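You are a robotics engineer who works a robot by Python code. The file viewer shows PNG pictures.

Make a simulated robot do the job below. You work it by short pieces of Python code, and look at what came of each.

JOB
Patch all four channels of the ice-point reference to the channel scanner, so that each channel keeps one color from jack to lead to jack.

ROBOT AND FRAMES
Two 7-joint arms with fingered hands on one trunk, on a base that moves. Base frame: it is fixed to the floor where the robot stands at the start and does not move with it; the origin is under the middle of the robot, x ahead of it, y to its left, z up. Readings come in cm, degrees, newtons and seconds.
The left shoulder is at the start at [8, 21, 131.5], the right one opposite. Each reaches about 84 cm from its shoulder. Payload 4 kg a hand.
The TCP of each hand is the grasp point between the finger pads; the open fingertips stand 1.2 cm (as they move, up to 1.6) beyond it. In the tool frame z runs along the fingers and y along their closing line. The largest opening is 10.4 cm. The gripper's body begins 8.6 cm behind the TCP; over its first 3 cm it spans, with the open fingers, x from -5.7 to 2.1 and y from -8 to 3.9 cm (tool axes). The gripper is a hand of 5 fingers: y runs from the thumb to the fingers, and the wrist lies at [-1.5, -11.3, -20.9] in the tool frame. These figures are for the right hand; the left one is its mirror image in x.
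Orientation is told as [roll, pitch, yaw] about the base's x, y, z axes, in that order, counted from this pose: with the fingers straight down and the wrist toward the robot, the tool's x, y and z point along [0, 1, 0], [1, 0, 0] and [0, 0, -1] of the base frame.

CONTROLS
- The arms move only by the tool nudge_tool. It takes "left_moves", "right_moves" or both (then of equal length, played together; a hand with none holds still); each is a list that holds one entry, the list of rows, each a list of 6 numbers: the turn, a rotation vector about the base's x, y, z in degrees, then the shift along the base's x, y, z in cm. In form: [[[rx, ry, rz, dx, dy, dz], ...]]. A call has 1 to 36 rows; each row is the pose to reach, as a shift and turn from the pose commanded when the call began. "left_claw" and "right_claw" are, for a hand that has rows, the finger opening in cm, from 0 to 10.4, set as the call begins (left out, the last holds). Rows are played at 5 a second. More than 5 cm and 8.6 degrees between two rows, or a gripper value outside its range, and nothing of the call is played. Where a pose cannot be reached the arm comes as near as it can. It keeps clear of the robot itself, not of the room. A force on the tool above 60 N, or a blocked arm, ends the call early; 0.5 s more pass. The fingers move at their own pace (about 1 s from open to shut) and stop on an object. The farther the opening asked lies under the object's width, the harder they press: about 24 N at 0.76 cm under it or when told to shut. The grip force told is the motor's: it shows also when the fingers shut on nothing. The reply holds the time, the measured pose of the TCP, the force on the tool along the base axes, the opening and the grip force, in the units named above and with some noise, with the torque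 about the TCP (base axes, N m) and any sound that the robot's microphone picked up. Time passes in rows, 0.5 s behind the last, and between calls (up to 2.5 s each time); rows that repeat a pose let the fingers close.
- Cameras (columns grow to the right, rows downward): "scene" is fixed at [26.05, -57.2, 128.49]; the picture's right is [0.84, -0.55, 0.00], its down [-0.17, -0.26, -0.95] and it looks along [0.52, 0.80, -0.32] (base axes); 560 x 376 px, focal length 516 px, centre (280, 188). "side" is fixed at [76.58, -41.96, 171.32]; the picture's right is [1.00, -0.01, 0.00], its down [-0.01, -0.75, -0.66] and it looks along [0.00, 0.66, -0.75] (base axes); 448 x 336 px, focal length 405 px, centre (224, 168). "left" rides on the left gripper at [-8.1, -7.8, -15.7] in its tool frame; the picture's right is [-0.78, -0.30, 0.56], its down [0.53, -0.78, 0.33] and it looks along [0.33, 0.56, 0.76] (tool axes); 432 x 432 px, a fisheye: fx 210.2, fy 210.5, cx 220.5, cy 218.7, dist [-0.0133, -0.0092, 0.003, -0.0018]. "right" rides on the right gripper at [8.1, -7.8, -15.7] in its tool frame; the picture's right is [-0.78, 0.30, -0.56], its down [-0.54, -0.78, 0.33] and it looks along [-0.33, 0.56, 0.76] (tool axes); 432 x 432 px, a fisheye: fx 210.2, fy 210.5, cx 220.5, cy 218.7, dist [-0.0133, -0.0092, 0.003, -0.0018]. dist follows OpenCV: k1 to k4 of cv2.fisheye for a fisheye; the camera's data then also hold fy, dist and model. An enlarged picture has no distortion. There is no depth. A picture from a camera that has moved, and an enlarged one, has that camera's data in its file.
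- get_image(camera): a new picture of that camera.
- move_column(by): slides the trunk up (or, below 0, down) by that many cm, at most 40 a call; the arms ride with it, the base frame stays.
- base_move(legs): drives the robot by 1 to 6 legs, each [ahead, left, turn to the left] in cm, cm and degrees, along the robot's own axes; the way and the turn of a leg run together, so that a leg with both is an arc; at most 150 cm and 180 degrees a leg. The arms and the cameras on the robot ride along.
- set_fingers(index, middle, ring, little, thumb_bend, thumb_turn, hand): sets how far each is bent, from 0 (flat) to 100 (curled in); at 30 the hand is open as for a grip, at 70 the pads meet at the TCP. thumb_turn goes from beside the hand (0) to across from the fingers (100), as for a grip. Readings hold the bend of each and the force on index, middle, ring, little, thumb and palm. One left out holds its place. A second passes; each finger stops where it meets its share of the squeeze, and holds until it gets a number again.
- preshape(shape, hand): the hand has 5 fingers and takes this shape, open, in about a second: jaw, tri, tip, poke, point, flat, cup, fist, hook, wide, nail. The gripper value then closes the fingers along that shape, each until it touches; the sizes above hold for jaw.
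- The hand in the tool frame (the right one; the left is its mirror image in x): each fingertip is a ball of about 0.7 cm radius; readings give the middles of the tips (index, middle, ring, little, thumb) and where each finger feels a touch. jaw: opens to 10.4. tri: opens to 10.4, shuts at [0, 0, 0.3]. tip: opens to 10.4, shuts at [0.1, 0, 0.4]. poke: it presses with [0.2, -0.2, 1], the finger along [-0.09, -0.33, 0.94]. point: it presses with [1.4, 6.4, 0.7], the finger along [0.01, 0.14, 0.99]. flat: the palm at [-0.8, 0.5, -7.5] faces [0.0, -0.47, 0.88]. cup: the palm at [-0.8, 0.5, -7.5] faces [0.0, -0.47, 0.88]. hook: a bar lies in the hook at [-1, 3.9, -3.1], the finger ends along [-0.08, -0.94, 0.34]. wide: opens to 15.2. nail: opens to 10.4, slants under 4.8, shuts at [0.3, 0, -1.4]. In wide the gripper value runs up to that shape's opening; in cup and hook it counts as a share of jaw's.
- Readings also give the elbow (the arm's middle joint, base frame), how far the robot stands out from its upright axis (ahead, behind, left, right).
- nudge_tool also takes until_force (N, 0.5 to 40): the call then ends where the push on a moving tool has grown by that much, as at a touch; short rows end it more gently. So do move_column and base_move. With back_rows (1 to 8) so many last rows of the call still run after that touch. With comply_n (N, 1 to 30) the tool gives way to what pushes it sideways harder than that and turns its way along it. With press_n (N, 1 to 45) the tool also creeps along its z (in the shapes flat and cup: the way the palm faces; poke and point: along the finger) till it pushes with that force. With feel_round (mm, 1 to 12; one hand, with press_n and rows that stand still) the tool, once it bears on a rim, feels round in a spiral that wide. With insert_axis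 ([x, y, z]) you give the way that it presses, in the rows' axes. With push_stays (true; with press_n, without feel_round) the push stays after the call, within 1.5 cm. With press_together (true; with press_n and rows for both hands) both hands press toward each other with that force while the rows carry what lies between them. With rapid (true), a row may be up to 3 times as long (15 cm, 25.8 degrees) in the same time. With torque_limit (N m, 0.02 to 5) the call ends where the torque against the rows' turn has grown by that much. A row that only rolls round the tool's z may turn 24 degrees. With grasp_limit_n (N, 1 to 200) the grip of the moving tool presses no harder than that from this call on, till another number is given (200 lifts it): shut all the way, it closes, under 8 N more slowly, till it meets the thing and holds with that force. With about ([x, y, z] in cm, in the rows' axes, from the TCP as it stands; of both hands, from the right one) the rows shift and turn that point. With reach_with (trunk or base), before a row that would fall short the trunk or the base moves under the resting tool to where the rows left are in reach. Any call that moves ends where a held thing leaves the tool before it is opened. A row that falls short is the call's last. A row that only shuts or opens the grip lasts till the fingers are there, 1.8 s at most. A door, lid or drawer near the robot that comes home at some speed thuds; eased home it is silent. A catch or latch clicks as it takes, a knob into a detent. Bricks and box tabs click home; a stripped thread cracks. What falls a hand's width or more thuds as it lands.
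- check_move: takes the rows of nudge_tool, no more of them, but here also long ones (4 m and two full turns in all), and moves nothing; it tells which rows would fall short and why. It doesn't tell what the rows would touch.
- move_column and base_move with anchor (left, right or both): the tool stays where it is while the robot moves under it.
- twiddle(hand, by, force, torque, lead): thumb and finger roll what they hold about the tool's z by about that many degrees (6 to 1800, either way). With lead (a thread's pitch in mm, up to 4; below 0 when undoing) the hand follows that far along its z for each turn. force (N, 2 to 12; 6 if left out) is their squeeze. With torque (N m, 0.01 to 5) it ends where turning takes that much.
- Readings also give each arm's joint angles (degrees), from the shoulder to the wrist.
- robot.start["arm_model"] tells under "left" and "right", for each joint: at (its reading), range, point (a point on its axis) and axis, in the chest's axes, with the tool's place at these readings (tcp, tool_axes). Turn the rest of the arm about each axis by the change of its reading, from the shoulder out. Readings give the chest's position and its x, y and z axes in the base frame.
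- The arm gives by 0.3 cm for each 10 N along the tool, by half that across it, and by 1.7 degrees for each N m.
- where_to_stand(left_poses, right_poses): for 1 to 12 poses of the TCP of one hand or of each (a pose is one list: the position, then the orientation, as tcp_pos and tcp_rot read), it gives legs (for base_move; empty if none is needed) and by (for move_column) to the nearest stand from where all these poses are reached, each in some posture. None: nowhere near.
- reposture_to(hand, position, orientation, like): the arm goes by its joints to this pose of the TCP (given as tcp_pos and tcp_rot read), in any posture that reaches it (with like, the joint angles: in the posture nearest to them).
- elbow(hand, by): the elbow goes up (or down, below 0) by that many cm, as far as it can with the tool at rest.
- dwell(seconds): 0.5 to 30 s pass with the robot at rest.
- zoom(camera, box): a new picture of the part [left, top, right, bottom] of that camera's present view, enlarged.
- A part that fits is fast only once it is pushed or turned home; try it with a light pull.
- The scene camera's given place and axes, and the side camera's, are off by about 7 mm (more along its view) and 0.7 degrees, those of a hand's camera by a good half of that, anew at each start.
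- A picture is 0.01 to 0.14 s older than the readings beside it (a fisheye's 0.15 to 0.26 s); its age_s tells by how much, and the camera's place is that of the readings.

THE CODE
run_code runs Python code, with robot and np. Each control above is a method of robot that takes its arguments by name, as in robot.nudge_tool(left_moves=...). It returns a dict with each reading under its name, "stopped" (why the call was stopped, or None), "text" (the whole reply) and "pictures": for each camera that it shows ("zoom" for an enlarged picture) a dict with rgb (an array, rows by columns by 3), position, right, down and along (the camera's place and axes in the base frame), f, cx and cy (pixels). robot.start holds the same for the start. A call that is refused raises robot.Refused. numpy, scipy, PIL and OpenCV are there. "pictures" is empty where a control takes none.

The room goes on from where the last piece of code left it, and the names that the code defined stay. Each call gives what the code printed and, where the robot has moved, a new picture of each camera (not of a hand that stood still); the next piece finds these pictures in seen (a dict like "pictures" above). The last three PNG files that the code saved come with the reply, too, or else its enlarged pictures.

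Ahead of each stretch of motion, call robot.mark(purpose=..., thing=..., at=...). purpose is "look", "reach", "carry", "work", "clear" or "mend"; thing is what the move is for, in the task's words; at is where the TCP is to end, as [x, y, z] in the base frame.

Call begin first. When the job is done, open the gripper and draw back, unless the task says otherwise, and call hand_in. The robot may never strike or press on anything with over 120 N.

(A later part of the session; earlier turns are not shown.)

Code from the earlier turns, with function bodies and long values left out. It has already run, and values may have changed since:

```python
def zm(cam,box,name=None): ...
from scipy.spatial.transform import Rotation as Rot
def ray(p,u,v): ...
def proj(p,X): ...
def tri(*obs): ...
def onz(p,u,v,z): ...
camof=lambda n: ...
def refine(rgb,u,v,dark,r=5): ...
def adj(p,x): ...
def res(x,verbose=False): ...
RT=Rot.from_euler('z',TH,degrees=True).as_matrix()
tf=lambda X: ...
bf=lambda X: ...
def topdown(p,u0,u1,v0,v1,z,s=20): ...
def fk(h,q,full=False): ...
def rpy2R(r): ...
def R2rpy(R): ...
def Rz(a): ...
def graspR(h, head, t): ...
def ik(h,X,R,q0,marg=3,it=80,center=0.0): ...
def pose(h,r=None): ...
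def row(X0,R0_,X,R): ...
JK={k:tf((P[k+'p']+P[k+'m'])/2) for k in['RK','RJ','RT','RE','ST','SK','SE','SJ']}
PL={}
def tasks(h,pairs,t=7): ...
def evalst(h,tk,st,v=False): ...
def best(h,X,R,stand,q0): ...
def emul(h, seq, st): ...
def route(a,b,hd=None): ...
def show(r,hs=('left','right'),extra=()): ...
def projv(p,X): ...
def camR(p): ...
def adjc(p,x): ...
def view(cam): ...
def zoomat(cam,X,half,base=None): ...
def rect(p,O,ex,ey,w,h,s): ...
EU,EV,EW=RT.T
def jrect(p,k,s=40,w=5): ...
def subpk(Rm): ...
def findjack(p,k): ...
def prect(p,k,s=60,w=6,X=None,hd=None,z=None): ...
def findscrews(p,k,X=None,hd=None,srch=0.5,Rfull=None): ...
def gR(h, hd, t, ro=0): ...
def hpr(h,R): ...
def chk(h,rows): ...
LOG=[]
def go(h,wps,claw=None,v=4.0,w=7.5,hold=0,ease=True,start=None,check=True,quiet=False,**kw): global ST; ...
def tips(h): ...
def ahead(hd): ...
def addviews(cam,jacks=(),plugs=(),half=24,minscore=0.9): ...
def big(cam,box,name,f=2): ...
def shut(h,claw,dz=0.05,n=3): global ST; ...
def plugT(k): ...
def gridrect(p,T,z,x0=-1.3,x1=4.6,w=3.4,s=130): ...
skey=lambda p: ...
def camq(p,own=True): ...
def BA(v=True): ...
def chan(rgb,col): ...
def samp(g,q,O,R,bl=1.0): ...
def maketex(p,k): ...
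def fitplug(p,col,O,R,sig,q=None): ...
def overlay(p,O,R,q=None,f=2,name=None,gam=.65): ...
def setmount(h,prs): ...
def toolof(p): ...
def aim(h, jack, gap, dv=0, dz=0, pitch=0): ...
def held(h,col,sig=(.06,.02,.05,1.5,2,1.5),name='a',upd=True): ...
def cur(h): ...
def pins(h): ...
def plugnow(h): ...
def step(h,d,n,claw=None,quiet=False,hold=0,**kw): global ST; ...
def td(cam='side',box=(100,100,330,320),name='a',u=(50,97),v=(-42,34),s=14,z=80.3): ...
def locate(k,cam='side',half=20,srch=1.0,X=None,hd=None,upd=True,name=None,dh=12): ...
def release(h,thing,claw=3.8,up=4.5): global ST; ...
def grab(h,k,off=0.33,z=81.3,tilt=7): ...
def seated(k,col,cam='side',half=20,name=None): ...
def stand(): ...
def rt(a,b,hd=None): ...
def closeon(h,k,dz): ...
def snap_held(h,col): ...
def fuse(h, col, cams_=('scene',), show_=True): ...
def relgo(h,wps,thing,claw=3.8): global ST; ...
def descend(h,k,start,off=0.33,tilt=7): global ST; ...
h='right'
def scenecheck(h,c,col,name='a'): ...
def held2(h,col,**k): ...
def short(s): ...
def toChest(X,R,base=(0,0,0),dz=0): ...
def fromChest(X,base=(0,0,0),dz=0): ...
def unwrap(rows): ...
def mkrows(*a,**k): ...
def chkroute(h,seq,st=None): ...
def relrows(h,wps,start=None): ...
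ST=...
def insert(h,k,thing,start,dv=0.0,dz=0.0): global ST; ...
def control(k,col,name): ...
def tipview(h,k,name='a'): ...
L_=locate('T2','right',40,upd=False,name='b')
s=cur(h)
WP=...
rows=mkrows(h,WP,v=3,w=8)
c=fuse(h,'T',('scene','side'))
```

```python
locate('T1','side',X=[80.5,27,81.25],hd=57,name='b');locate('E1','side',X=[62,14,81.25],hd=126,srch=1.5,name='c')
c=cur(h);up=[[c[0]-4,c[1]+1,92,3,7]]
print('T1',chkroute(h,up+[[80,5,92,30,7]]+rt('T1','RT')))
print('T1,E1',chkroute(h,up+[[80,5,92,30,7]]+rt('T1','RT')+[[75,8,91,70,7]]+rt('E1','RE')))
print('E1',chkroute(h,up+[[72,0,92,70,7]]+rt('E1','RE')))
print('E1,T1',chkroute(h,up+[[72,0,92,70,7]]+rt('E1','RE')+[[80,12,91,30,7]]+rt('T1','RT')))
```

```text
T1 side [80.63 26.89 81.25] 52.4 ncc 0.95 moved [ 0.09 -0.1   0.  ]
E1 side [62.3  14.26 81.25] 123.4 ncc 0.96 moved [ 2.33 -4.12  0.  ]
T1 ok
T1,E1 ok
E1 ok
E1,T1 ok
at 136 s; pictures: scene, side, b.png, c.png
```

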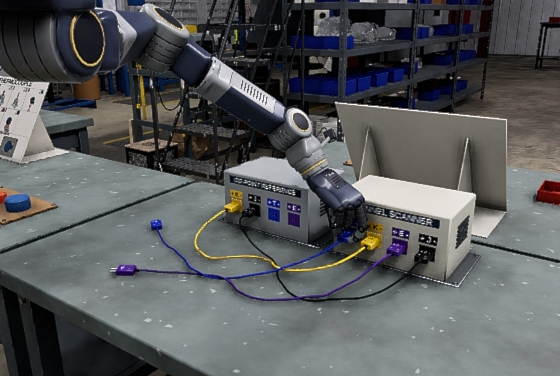

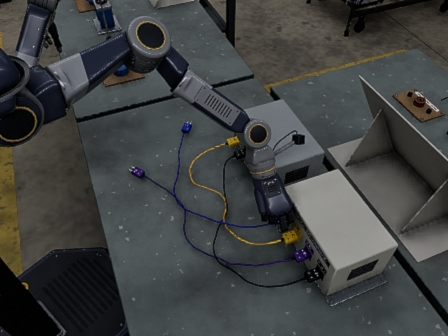

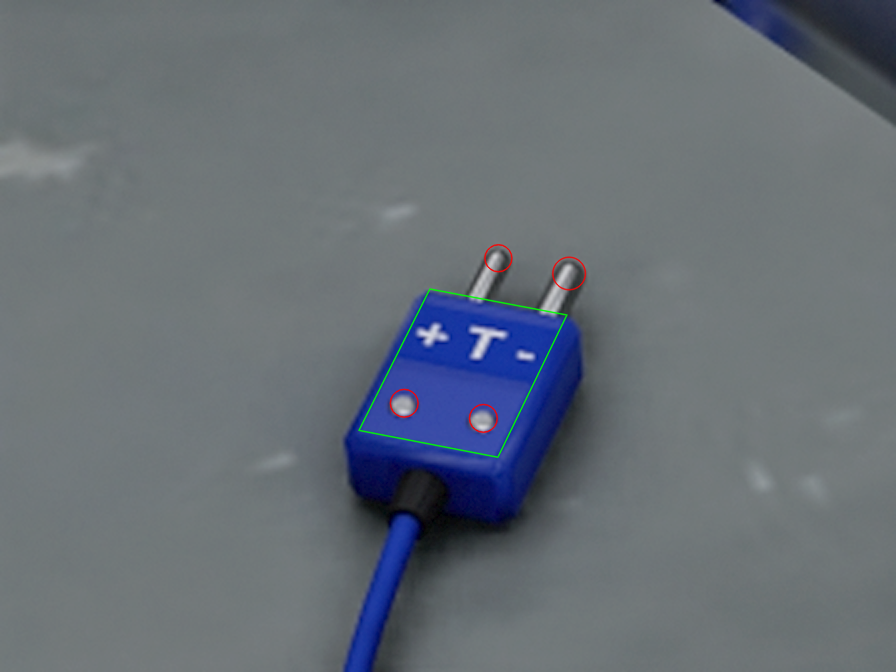

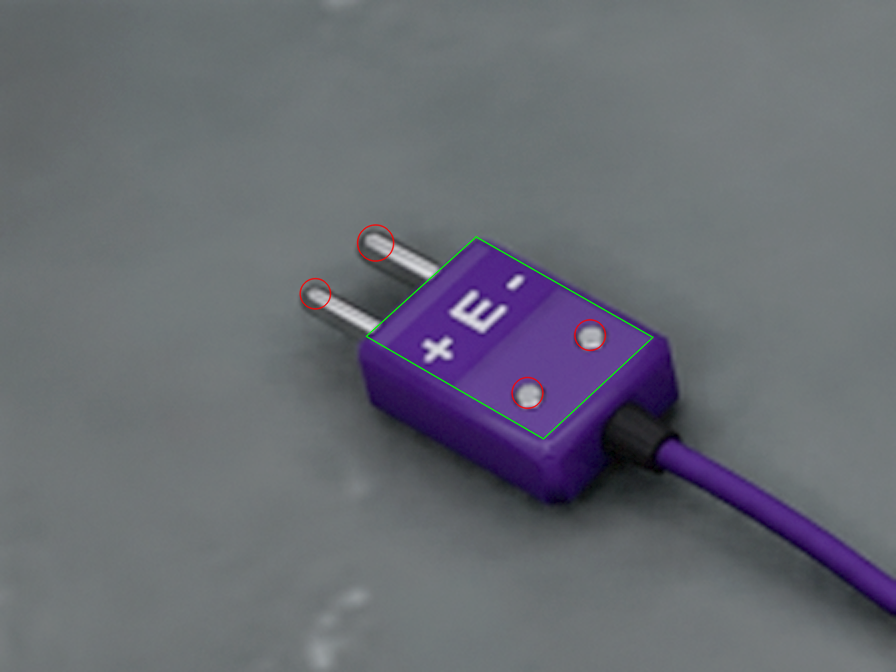

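```python
X,hd=PL['T1'];G=X+0.38*ahead(hd)
r=relgo(h,up,'blue lead, plug in the channel scanner',claw=3.6)
robot.mark(purpose='reach',thing='blue lead, plug for the ice-point reference',at=list(bf([*G[:2],81.3])))
r=go(h,[[81,5,92.5,28,7],[G[0],G[1]-2,87.5,hd-3,7],[*G[:2],82.9,hd,7]],claw=4.0,w=8,hold=1);print(cur(h),G,tf(r['right_elbow']))
L_=locate('T1','right',40,upd=False,name='b');seated('ST','T','side',name='a');
```

```text
t 138.5 stopped: None
right tcp(table) [ 87.11 -17.24  91.94] head 3.3 tilt 7.4 roll -0.2 F(table) [-0.19  0.07  0.1 ] T [0.   0.03 0.  ] w 3.64 gf 0.0
   q [-0.9, 98.7, 131.1, 81.2, 25.2, 26.5, -97.8] ff [0.1, 0.0, 0.0, 0.0, 0.0, 0.0]
right joints allow a turn about the tool's z of [350.0, -30.0]
15 rows
t 142.3 stopped: None
right tcp(table) [80.89 26.91 82.95] head 52.4 tilt 6.9 roll 0.2 F(table) [-0.43 -0.26 -0.8 ] T [-0.05 -0.01  0.02] w 4.04 gf 0.0
   q [-49.8, 81.8, 132.0, 61.3, 21.6, 32.6, -81.1] ff [0.0, 0.0, 0.1, 0.0, 0.0, 0.0]
right joints allow a turn about the tool's z of [70.0, -200.0]
[80.97 27.01 83.08 52.42  6.96 -0.31] [80.86 27.19 81.25] [ 46.57  25.88 123.36]
T1 right [80.72 26.7  81.25] 51.8 ncc 0.96 moved [ 0.09 -0.19  0.  ]
ST side offset [ 0.06  0.02 -0.   -0.14 -0.73  0.47] ncc 0.96
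at 142 s; pictures: scene, right, side, b.png, a.png
```

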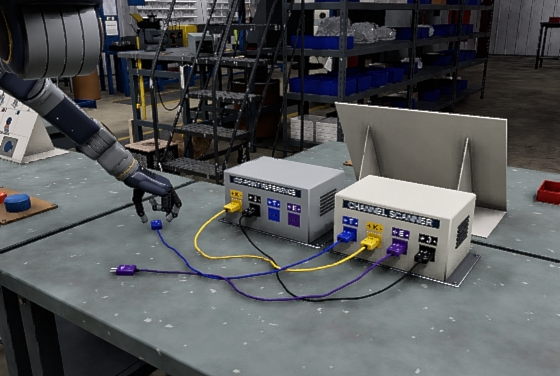

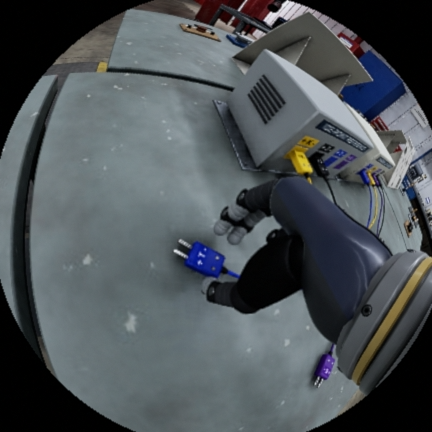

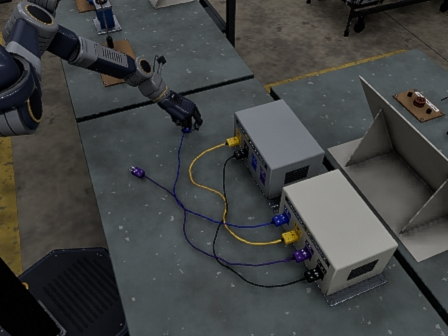

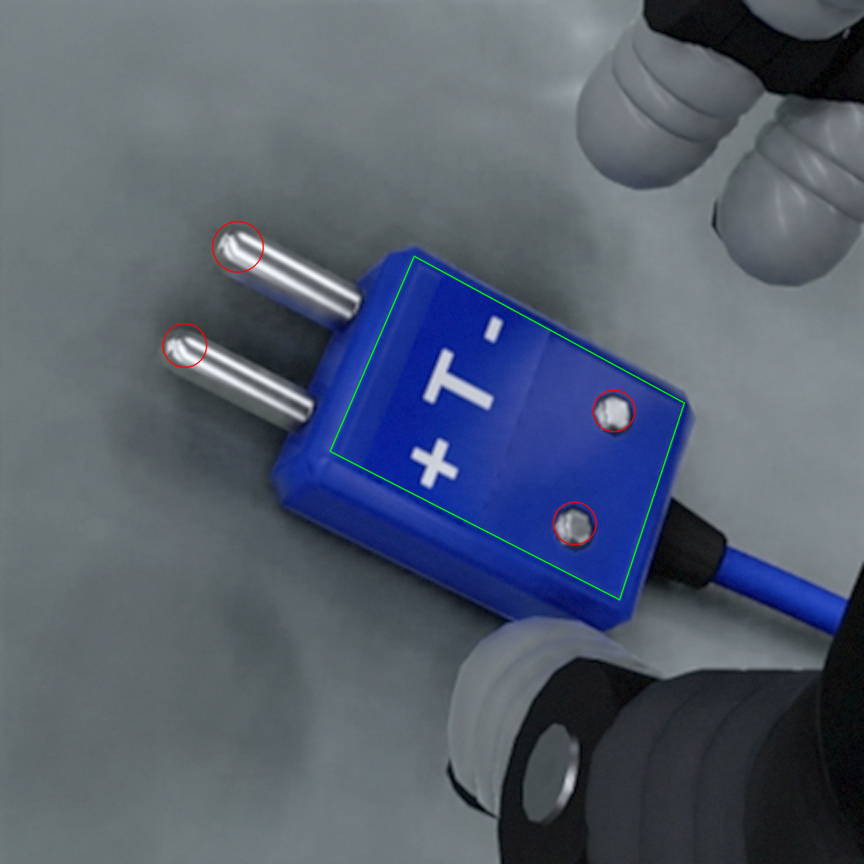

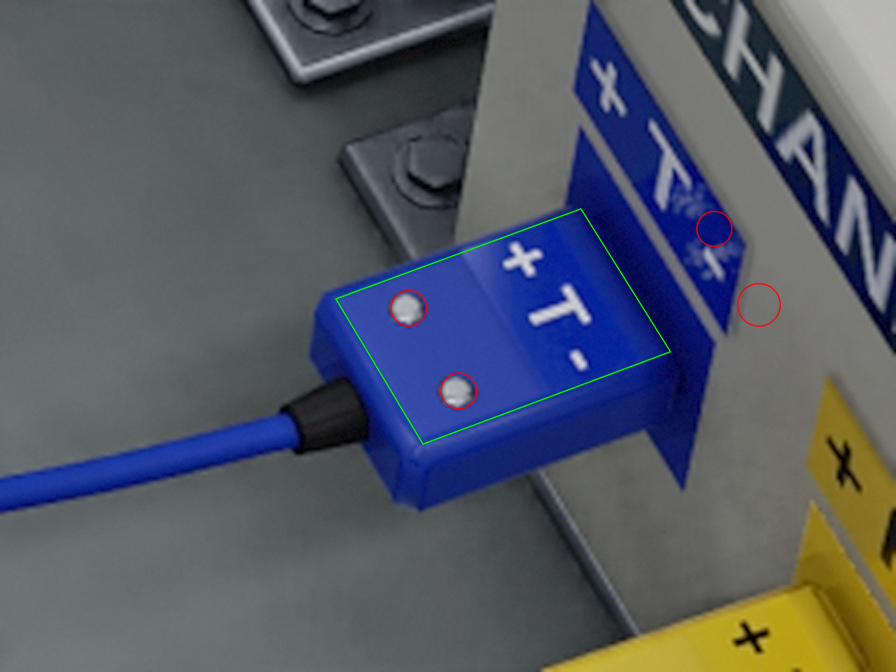

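```python
s=cur(h);s[:3]-=0.7*(L_[0]-PL['T1'][0]);s[2]=(s[2]+82.9)/2
r=descend(h,'T1',s,off=0.36)
closeon(h,'T1',0.03);snap_held(h,'T')
c=cur(h)
WP=[[c[0]-.5,c[1]-1,86,c[3]-3,7],[79,14,90.5,28,7],[81,3,89,4,7],aim(h,'RT',3.2,dz=.3),aim(h,'RT',0.9)]
rows=mkrows(h,WP,v=3,w=8);print(len(rows),chk(h,rows).split('\n')[0])
```

```text
stopped in row 8 (right hand): the force on the tool changed by as much as was asked; the commanded pose now lies on the row's line, as far along as the tool got [80.74 27.02 81.34 52.45  7.03  0.1 ] [0.1, 1.7, 0.0, 0.0, 0.0, 0.0] [None, [-1.21, 2.52, 1.15], None, None, None]
t 146.1 stopped: None
right tcp(table) [80.72 26.77 81.36] head 52.5 tilt 7.0 roll -0.2 F(table) [-0.11  0.26 -0.3 ] T [-0.01  0.02  0.04] w 1.83 gf 23.9
   q [-49.2, 79.4, 132.3, 59.2, 21.9, 32.3, -79.9] ff [11.2, 12.2, 0.1, 0.0, 23.0, 0.1]
right joints allow a turn about the tool's z of [60.0, -190.0]
[[0.89, 1.62, 0.39], [-0.91, 1.59, 0.4], [-2.53, -0.53, -6.38], [-3.59, -0.65, -6.9], [0.01, -1.74, 0.21]]
[[0.89, 1.22, 0.45], [-0.93, 1.19, 0.44], None, None, [-0.01, -1.43, 0.29]]
plug [80.54 26.8  81.25] [-0.12  0.02 -0.    0.18 -0.33 -0.44] ncc 0.960 in tool [-0.35 -0.05  0.01]
15 every row is in reach
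at 146 s; pictures: scene, right, side, a.png
```

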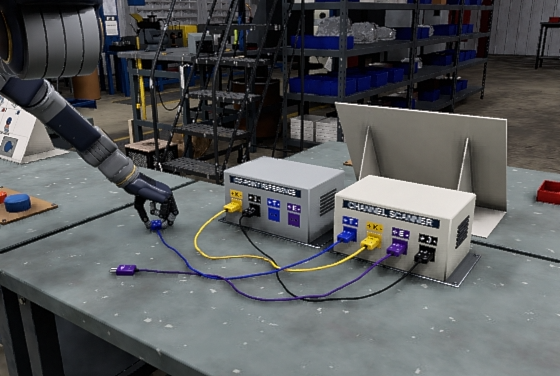

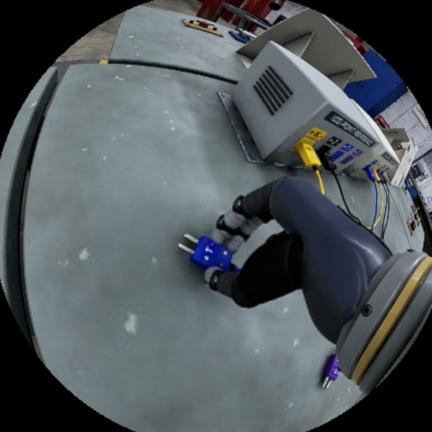

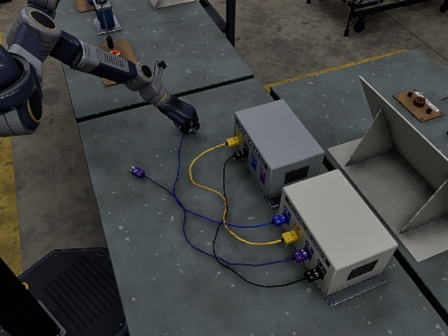

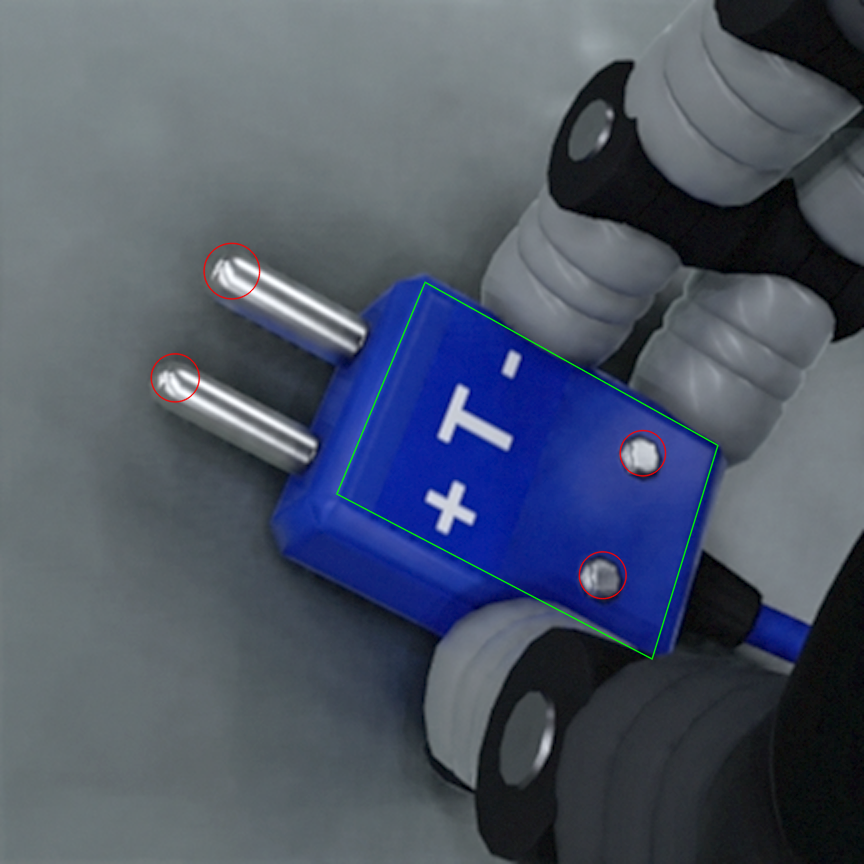

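```python
robot.mark(purpose='carry',thing='blue lead, plug for the ice-point reference',at=list(bf(aim(h,'RT',-1.5)[:3])))
r=go(h,WP,v=3,w=8,hold=1)
held2(h,'T');c=fuse(h,'T',('scene','side'));print(JK['RT'],aim(h,'RT',.9));scenecheck(h,c,'T',name='c')
```

```text
16 rows
t 149.6 stopped: None
right tcp(table) [87.78  0.61 86.12] head 0.7 tilt 6.6 roll 0.1 F(table) [0.2  0.24 0.7 ] T [0. 0. 0.] w 1.81 gf 23.3
   q [-21.0, 84.3, 127.2, 63.4, 29.2, 48.6, -71.3] ff [11.1, 11.4, 0.0, 0.1, 22.6, 0.0]
right joints allow a turn about the tool's z of [270.0, -250.0]
plug change [ 0.    0.01  0.    0.02  0.   -0.29] ncc 0.964 tips at [91.48  0.71 85.44] hpr [-0.18  0.1  -0.1 ]
scene score 60 sep 1.22 off [ 0.1  -0.12  0.01] True
side score 4 sep 1.15 off [-1.06  0.72  0.18] False
tool [87.83  0.52 86.13  0.57  6.78 -0.16] cam-only [87.69  0.67 86.11] pins [91.62  0.56 85.46]
[92.38  0.8  85.47] [87.7   0.74 86.14  0.74  6.68 -0.06]
at 150 s; pictures: scene, right, side, a.png, b.png, c.png
```

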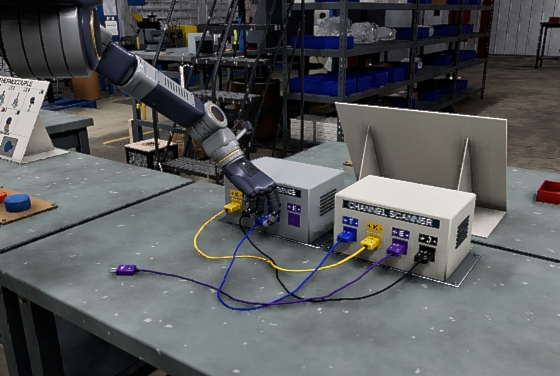

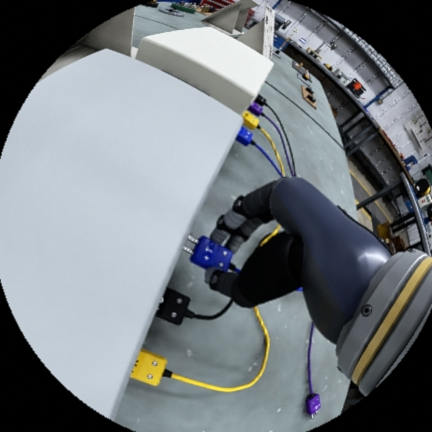

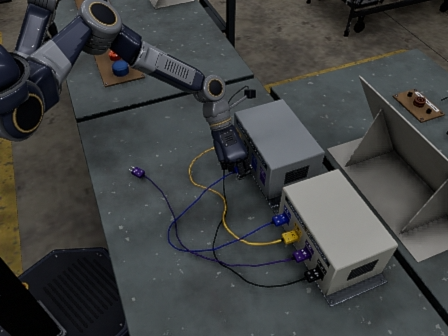

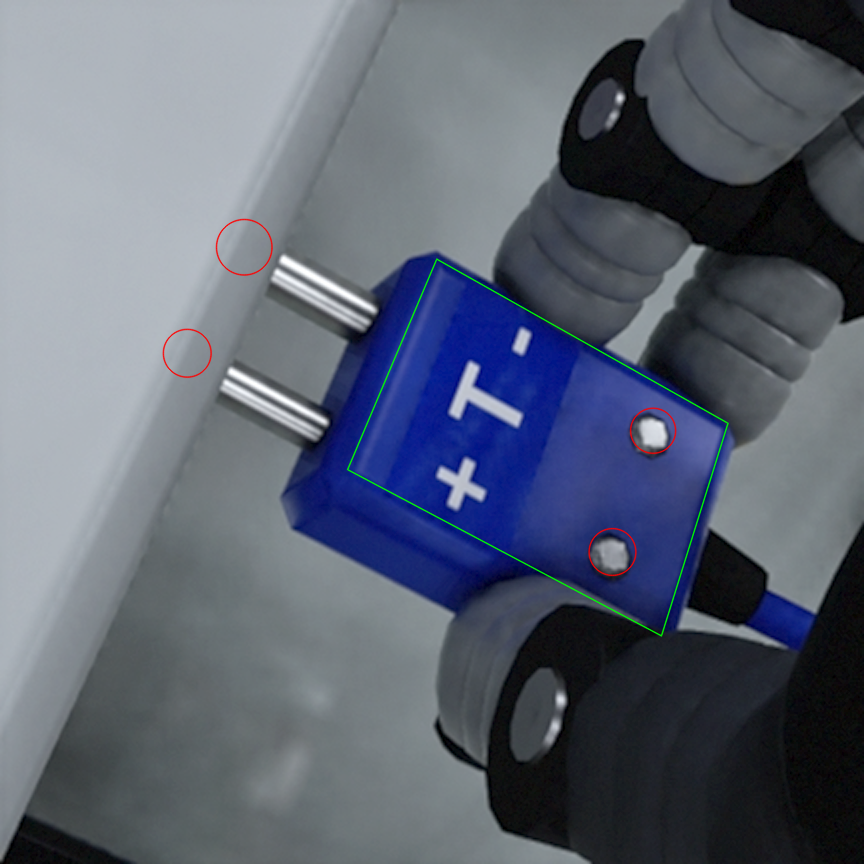

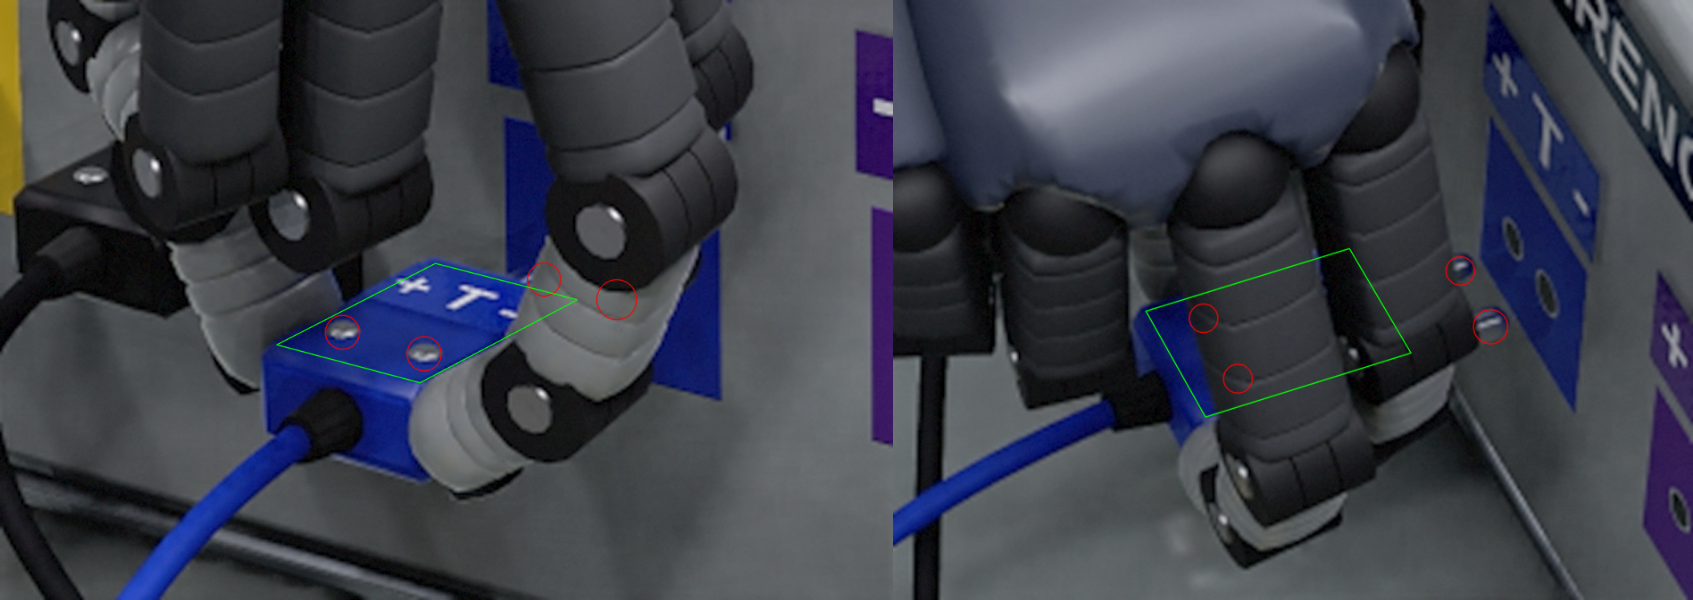

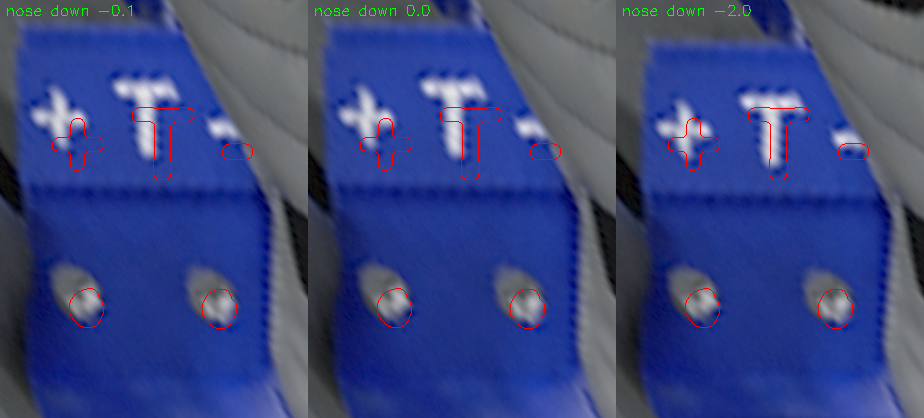

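```python
r=insert(h,'RT','blue lead, plug into the ice-point reference',c,dv=-0.02,dz=0.02)
td();
```

```text
7 rows
t 151.5 stopped: None
right tcp(table) [89.12  0.84 86.16] head 0.5 tilt 6.4 roll 0.3 F(table) [-4.38 -1.28 -0.3 ] T [0.03 0.02 0.05] w 1.78 gf 23.7
   q [-19.0, 83.4, 126.3, 58.9, 28.6, 51.3, -70.9] ff [11.0, 12.3, 0.0, 0.0, 23.3, 0.1]
right joints allow a turn about the tool's z of [270.0, -260.0]
pins - jack [0.45 0.05 0.12]
t 153.2 stopped: None
right tcp(table) [90.04  0.54 86.18] head -1.8 tilt 6.0 roll 0.0 F(table) [-15.09  -0.93   1.6 ] T [-0.    0.02 -0.1 ] w 1.73 gf 23.7
   q [-15.9, 82.2, 125.5, 53.2, 28.5, 55.8, -69.2] ff [10.4, 14.2, 0.0, 0.0, 24.4, 0.1]
right joints allow a turn about the tool's z of [60.0, -230.0]
pins - jack [ 1.5  -0.35 -0.03]
at 153 s; pictures: scene, right, side, b.png, a.png
```

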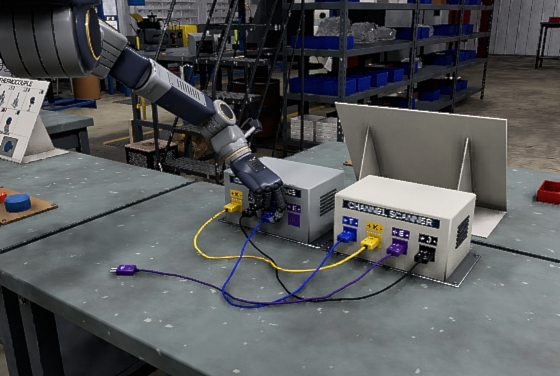

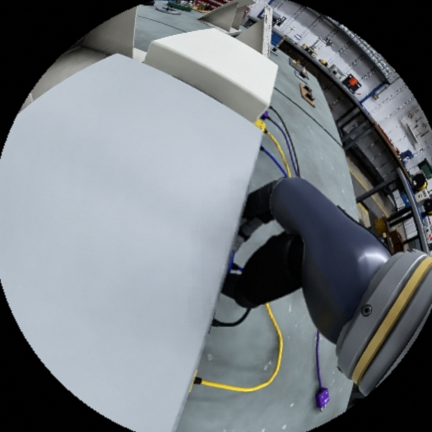

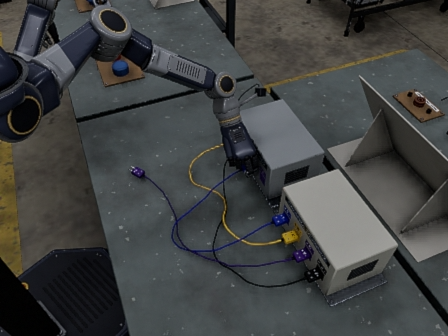

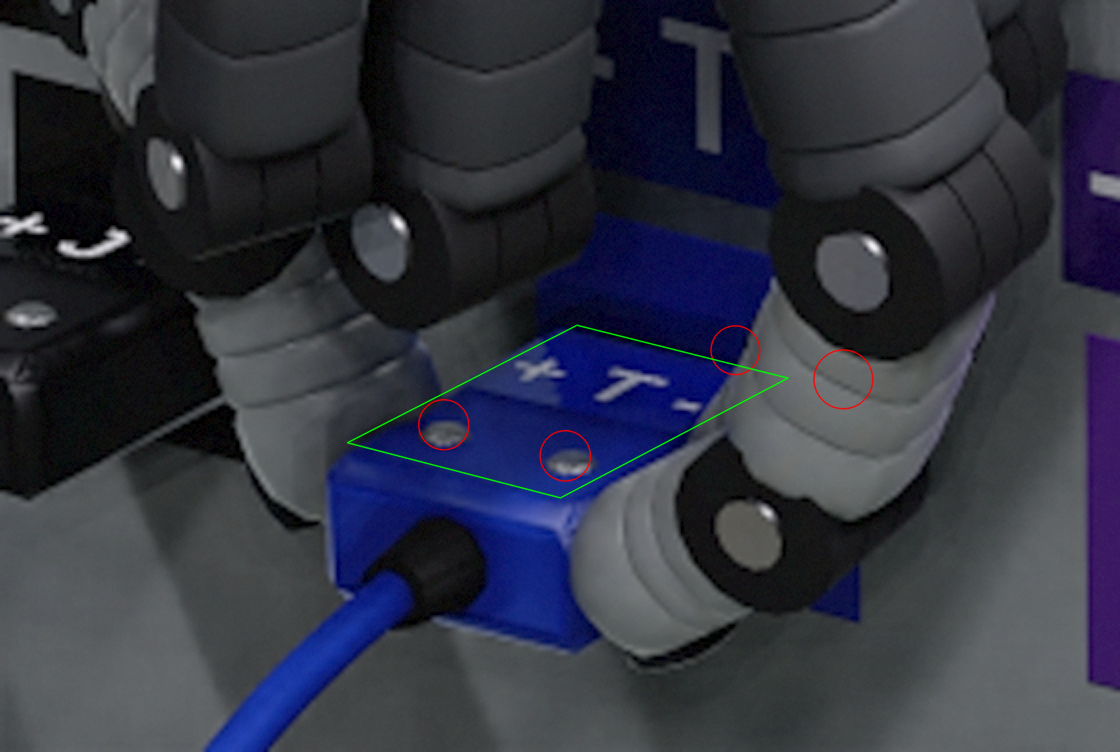

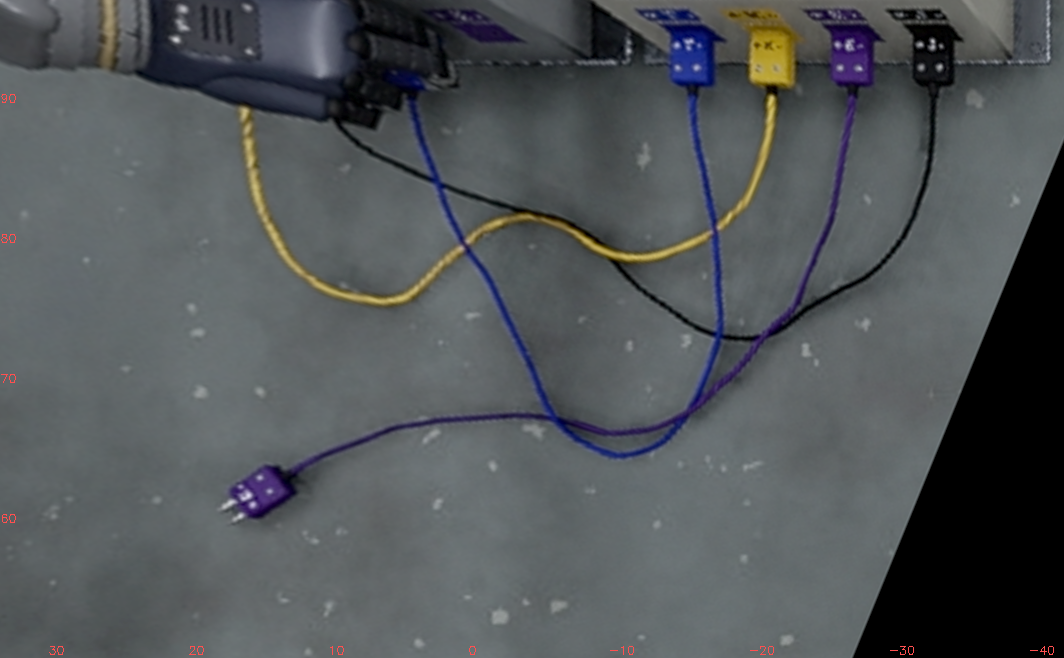

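```python
rows=[[0,0,yw]+[float(x) for x in bf([du,dv,0])] for yw,du,dv in[(-.8,.08,.08),(-1.5,.2,.14),(-1.5,.35,.14),(-1.5,.5,.14)]]
r=robot.nudge_tool(right_moves=[rows],until_force=9);ST={**ST,**r};LOG.append(r);show(r,(h,))
O=bf(JK['RT']+[-2.62,0,.63]);overlay(zoomat('scene',O+EU,20),O,RT,name='b',f=2)
locate('E1','side',name='c');X,hd=PL['E1'];G=X+0.38*ahead(hd);c=cur(h);up=[[c[0]-4,c[1],92,3,7]]
toE=[[75,6,92,65,7],[G[0]+1,G[1]-.5,87,hd-10,7],[*G[:2],82.9,hd,7]]
print(chkroute(h,up+toE+[[*G[:2],81,hd,7],[G[0]+1,G[1]-1,86,hd-8,7],[70,3,89.5,65,7],[79,-4.3,88.5,8,7],[85,-4.6,86.2,0,7],[91,-4.6,86.2,-3,7],[86,-4.6,92,0,7]]))
```

```text
t 154.5 stopped: None
right tcp(table) [90.35  0.66 86.22] head -3.3 tilt 6.1 roll -0.1 F(table) [-16.57  -1.95   1.9 ] T [-0.05  0.04 -0.13] w 1.81 gf 24.0
   q [-14.8, 81.6, 125.0, 50.5, 28.6, 58.1, -67.6] ff [12.1, 13.2, 0.0, 0.0, 24.4, 0.1]
right joints allow a turn about the tool's z of [50.0, -230.0]
heard snap
E1 side [62.3  14.26 81.25] 123.3 ncc 0.96 moved [ 0. -0.  0.]
ok
at 155 s; pictures: scene, right, side, b.png, c.png
```

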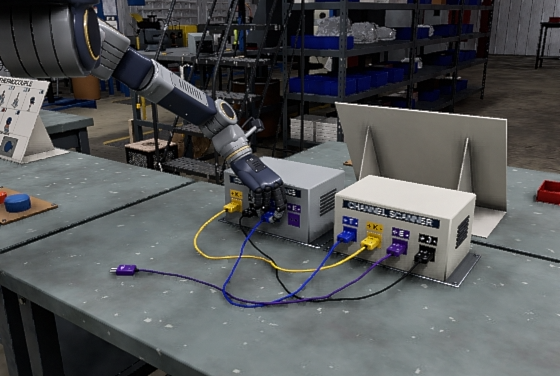

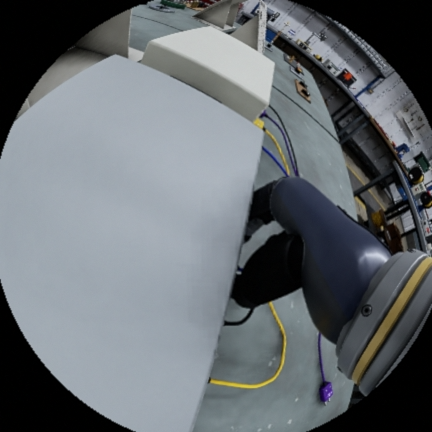

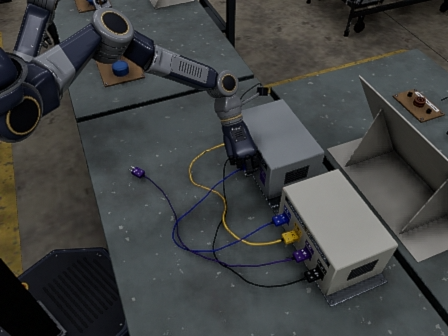

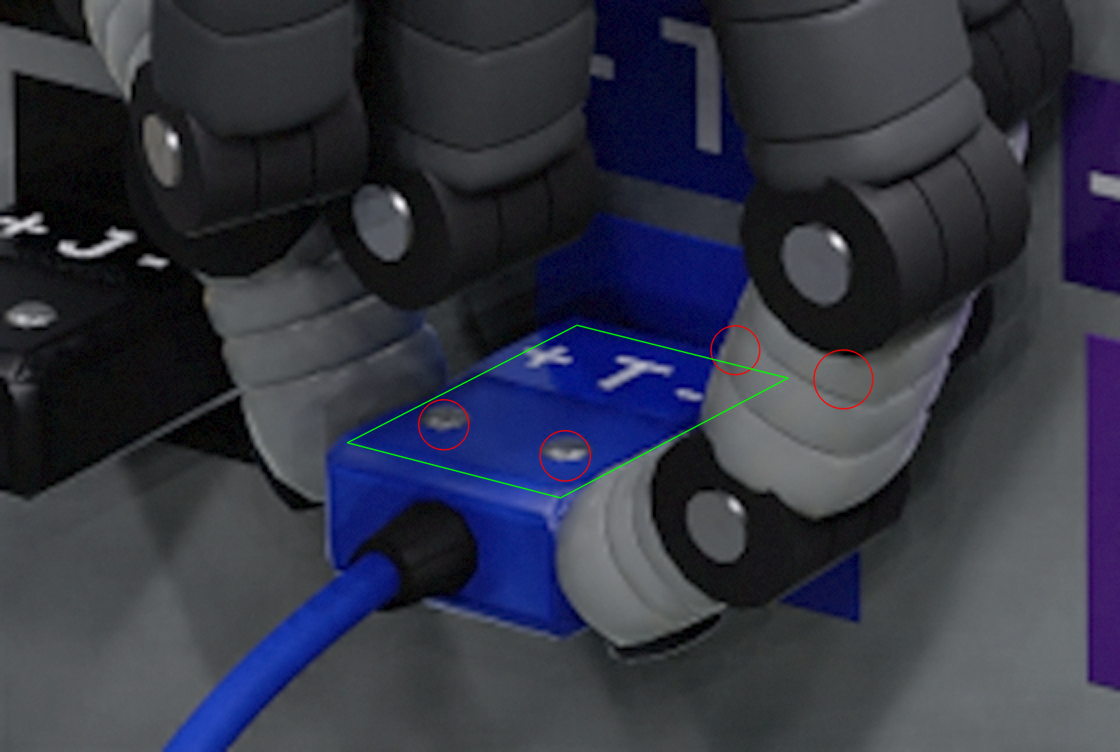

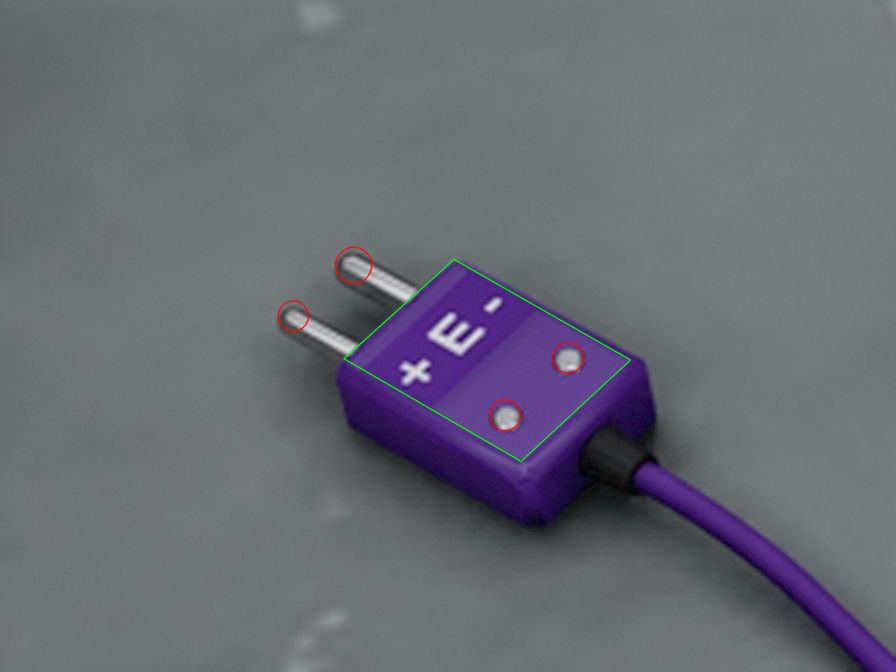

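```python
r=relgo(h,up,'blue lead, plug in the ice-point reference',claw=3.6)
robot.mark(purpose='reach',thing='purple lead, plug for the ice-point reference',at=list(bf([*G[:2],81.3])))
r=go(h,toE,claw=4.0,w=8,hold=1)
if r:
    print(cur(h),G,tf(r['right_elbow']));L_=locate('E1','right',40,upd=False,name='b');seated('RT','T','scene',name='a')
```

```text
t 156.6 stopped: None
right tcp(table) [87.27  1.03 91.98] head 3.5 tilt 7.5 roll -0.3 F(table) [-1.28 -0.25 -0.2 ] T [ 0.01 -0.02  0.01] w 3.58 gf 0.0
   q [-25.1, 93.3, 125.6, 73.3, 28.5, 46.6, -78.0] ff [0.0, 0.1, 0.0, 0.1, 0.1, 0.0]
right joints allow a turn about the tool's z of [340.0, -240.0]
NOT MOVED right hand would fall short: row 13, 14, 15, 16, 17, 18 (row 13: the arm would meet the robot's body; short by 1.5 cm and 4.0 degrees; another posture of the arm reaches the last pose; with reach_with the robot looks for a place from which the rows are in reach)
right fingertips at the last pose, as now bent (base frame): [[53.1, 38.8, 82.6], [54.5, 37.8, 82.4], [54.5, 33.9, 88.1], [55.4, 33.1, 88.6], [50.9, 34.1, 82.6]]
at 157 s; pictures: scene, right, side
```

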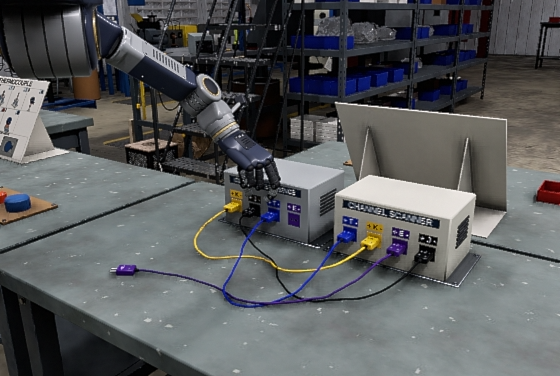

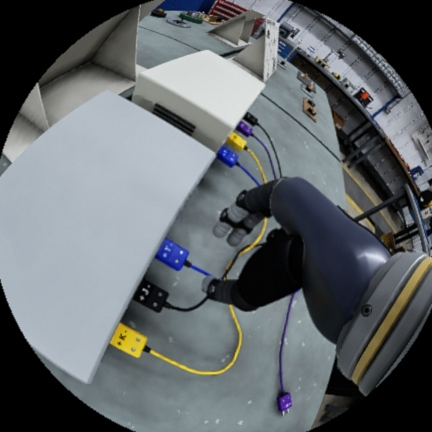

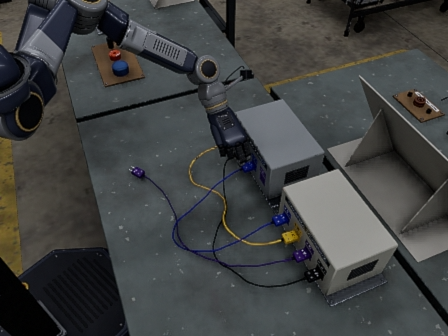

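```python
def fine(h,wps,st=None,w=8,v=4):
    rows=mkrows(h,wps,v=v,w=w);c=cur(h);seq=[]
    for r_ in rows:
        R=Rot.from_rotvec(np.radians(r_[:3])).as_matrix()@gR(h,*c[3:]);e=hpr(h,R);seq.append([*(c[:3]+tf(r_[3:])),e[0],e[1]])
    return seq
back=[[*G[:2],81,hd,7],[G[0]+1,G[1]-1,86,hd-8,7],[70,3,89.5,65,7],[79,-4.3,88.5,8,7],[85,-4.6,86.2,0,7],[91,-4.6,86.2,-3,7],[86,-4.6,92,0,7]]
paths={'a':toE,'turn first':[[78,2,92,80,7],[68,8,88,hd,7],[*G[:2],85.5,hd,7],[*G[:2],82.9,hd,7]],'right':[[72,-3,91,60,7],[64,6,87,hd-10,7],[*G[:2],85,hd,7],[*G[:2],82.9,hd,7]]}
s0=stand()
for n,pth in paths.items():print(n,chkroute(h,fine(h,pth)+back))
for d in[(0,0,-6,0),(0,0,-10,0),(0,0,-14,0),(-3,0,-8,0),(0,4,-10,0)]:
    print(d,chkroute(h,fine(h,toE)+back,s0+d),'|',chkroute(h,fine(h,paths['turn first'])+back,s0+d))
```

```text
a row 13, 14, 15, 16, 17, 18, 19, 20 (row 13: the arm would meet the robot's body; short by 1.5 cm and 4.0 degrees; another pos
turn first ok
right ok
(0, 0, -6, 0) row 14, 15, 16, 17, 18, 19, 20 (row 14: joint 5, 7 at its end (1 is at the shoulder); short by 2.6 cm and 8.0 degrees; anothe | ok
(0, 0, -10, 0) row 14, 15, 16, 17, 18, 19, 20 (row 14: joint 5, 7 at its end (1 is at the shoulder); short by 1.8 cm and 7.0 degrees; anothe | row 11, 12, 13, 14, 15, 16, 17, 18, 19, 20, 21, 22, 23 (row 11: joint 5, 7 at its end (1 is at the shoulder); short by 0.9 cm
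(0, 0, -14, 0) row 13, 14, 15, 16, 17, 18, 19, 20 (row 13: joint 1, 7 at its end (1 is at the shoulder); short by 2.8 cm and 8.0 degrees; an | row 11, 12, 13, 14, 15, 16, 17, 18, 19, 20, 21, 22, 23 (row 11: joint 5, 7 at its end (1 is at the shoulder); short by 0.6 cm
(-3, 0, -8, 0) row 13, 14, 15, 16, 17, 18, 19, 20 (row 13: joint 1, 5, 7 at its end (1 is at the shoulder); short by 1.0 cm and 3.0 degrees; | ok
(0, 4, -10, 0) row 12, 13, 14, 15, 16, 17, 18, 19, 20 (row 12: joint 1, 5, 7 at its end (1 is at the shoulder); short by 2.2 cm and 6.0 degr | ok
at 157 s; pictures: scene, side
```

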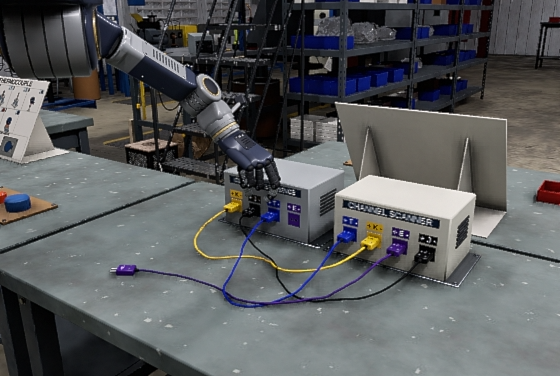

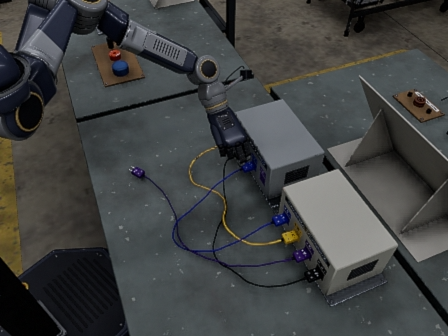

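```python
r=go(h,paths['turn first'],claw=4.0,w=8,hold=1)
if r:
    print(cur(h),G,tf(r['right_elbow']));L_=locate('E1','right',40,upd=False,name='b');seated('RT','T','scene',name='a')
    print(chkroute(h,back))
```

```text
21 rows
t 160.9 stopped: None
right tcp(table) [62.   14.54 83.  ] head 123.0 tilt 7.0 roll -0.3 F(table) [ 0.35  0.08 -0.4 ] T [0. 0. 0.] w 3.93 gf 0.0
   q [-65.8, 72.5, 144.9, 117.4, 0.6, -65.4, -102.2] ff [0.0, 0.0, 0.1, 0.0, 0.0, 0.1]
right joints allow a turn about the tool's z of [50.0, -110.0]
[ 62.01  14.55  82.98 123.04   6.98   0.34] [62.09 14.58 81.25] [ 39.34  25.47 118.85]
E1 right [62.19 14.15 81.25] 123.0 ncc 0.92 moved [-0.11 -0.11 -0.  ]
RT scene offset [ 0.14  0.05  0.   -0.01 -1.83  0.44] ncc 0.92
ok
at 161 s; pictures: scene, right, side, b.png, a.png
```

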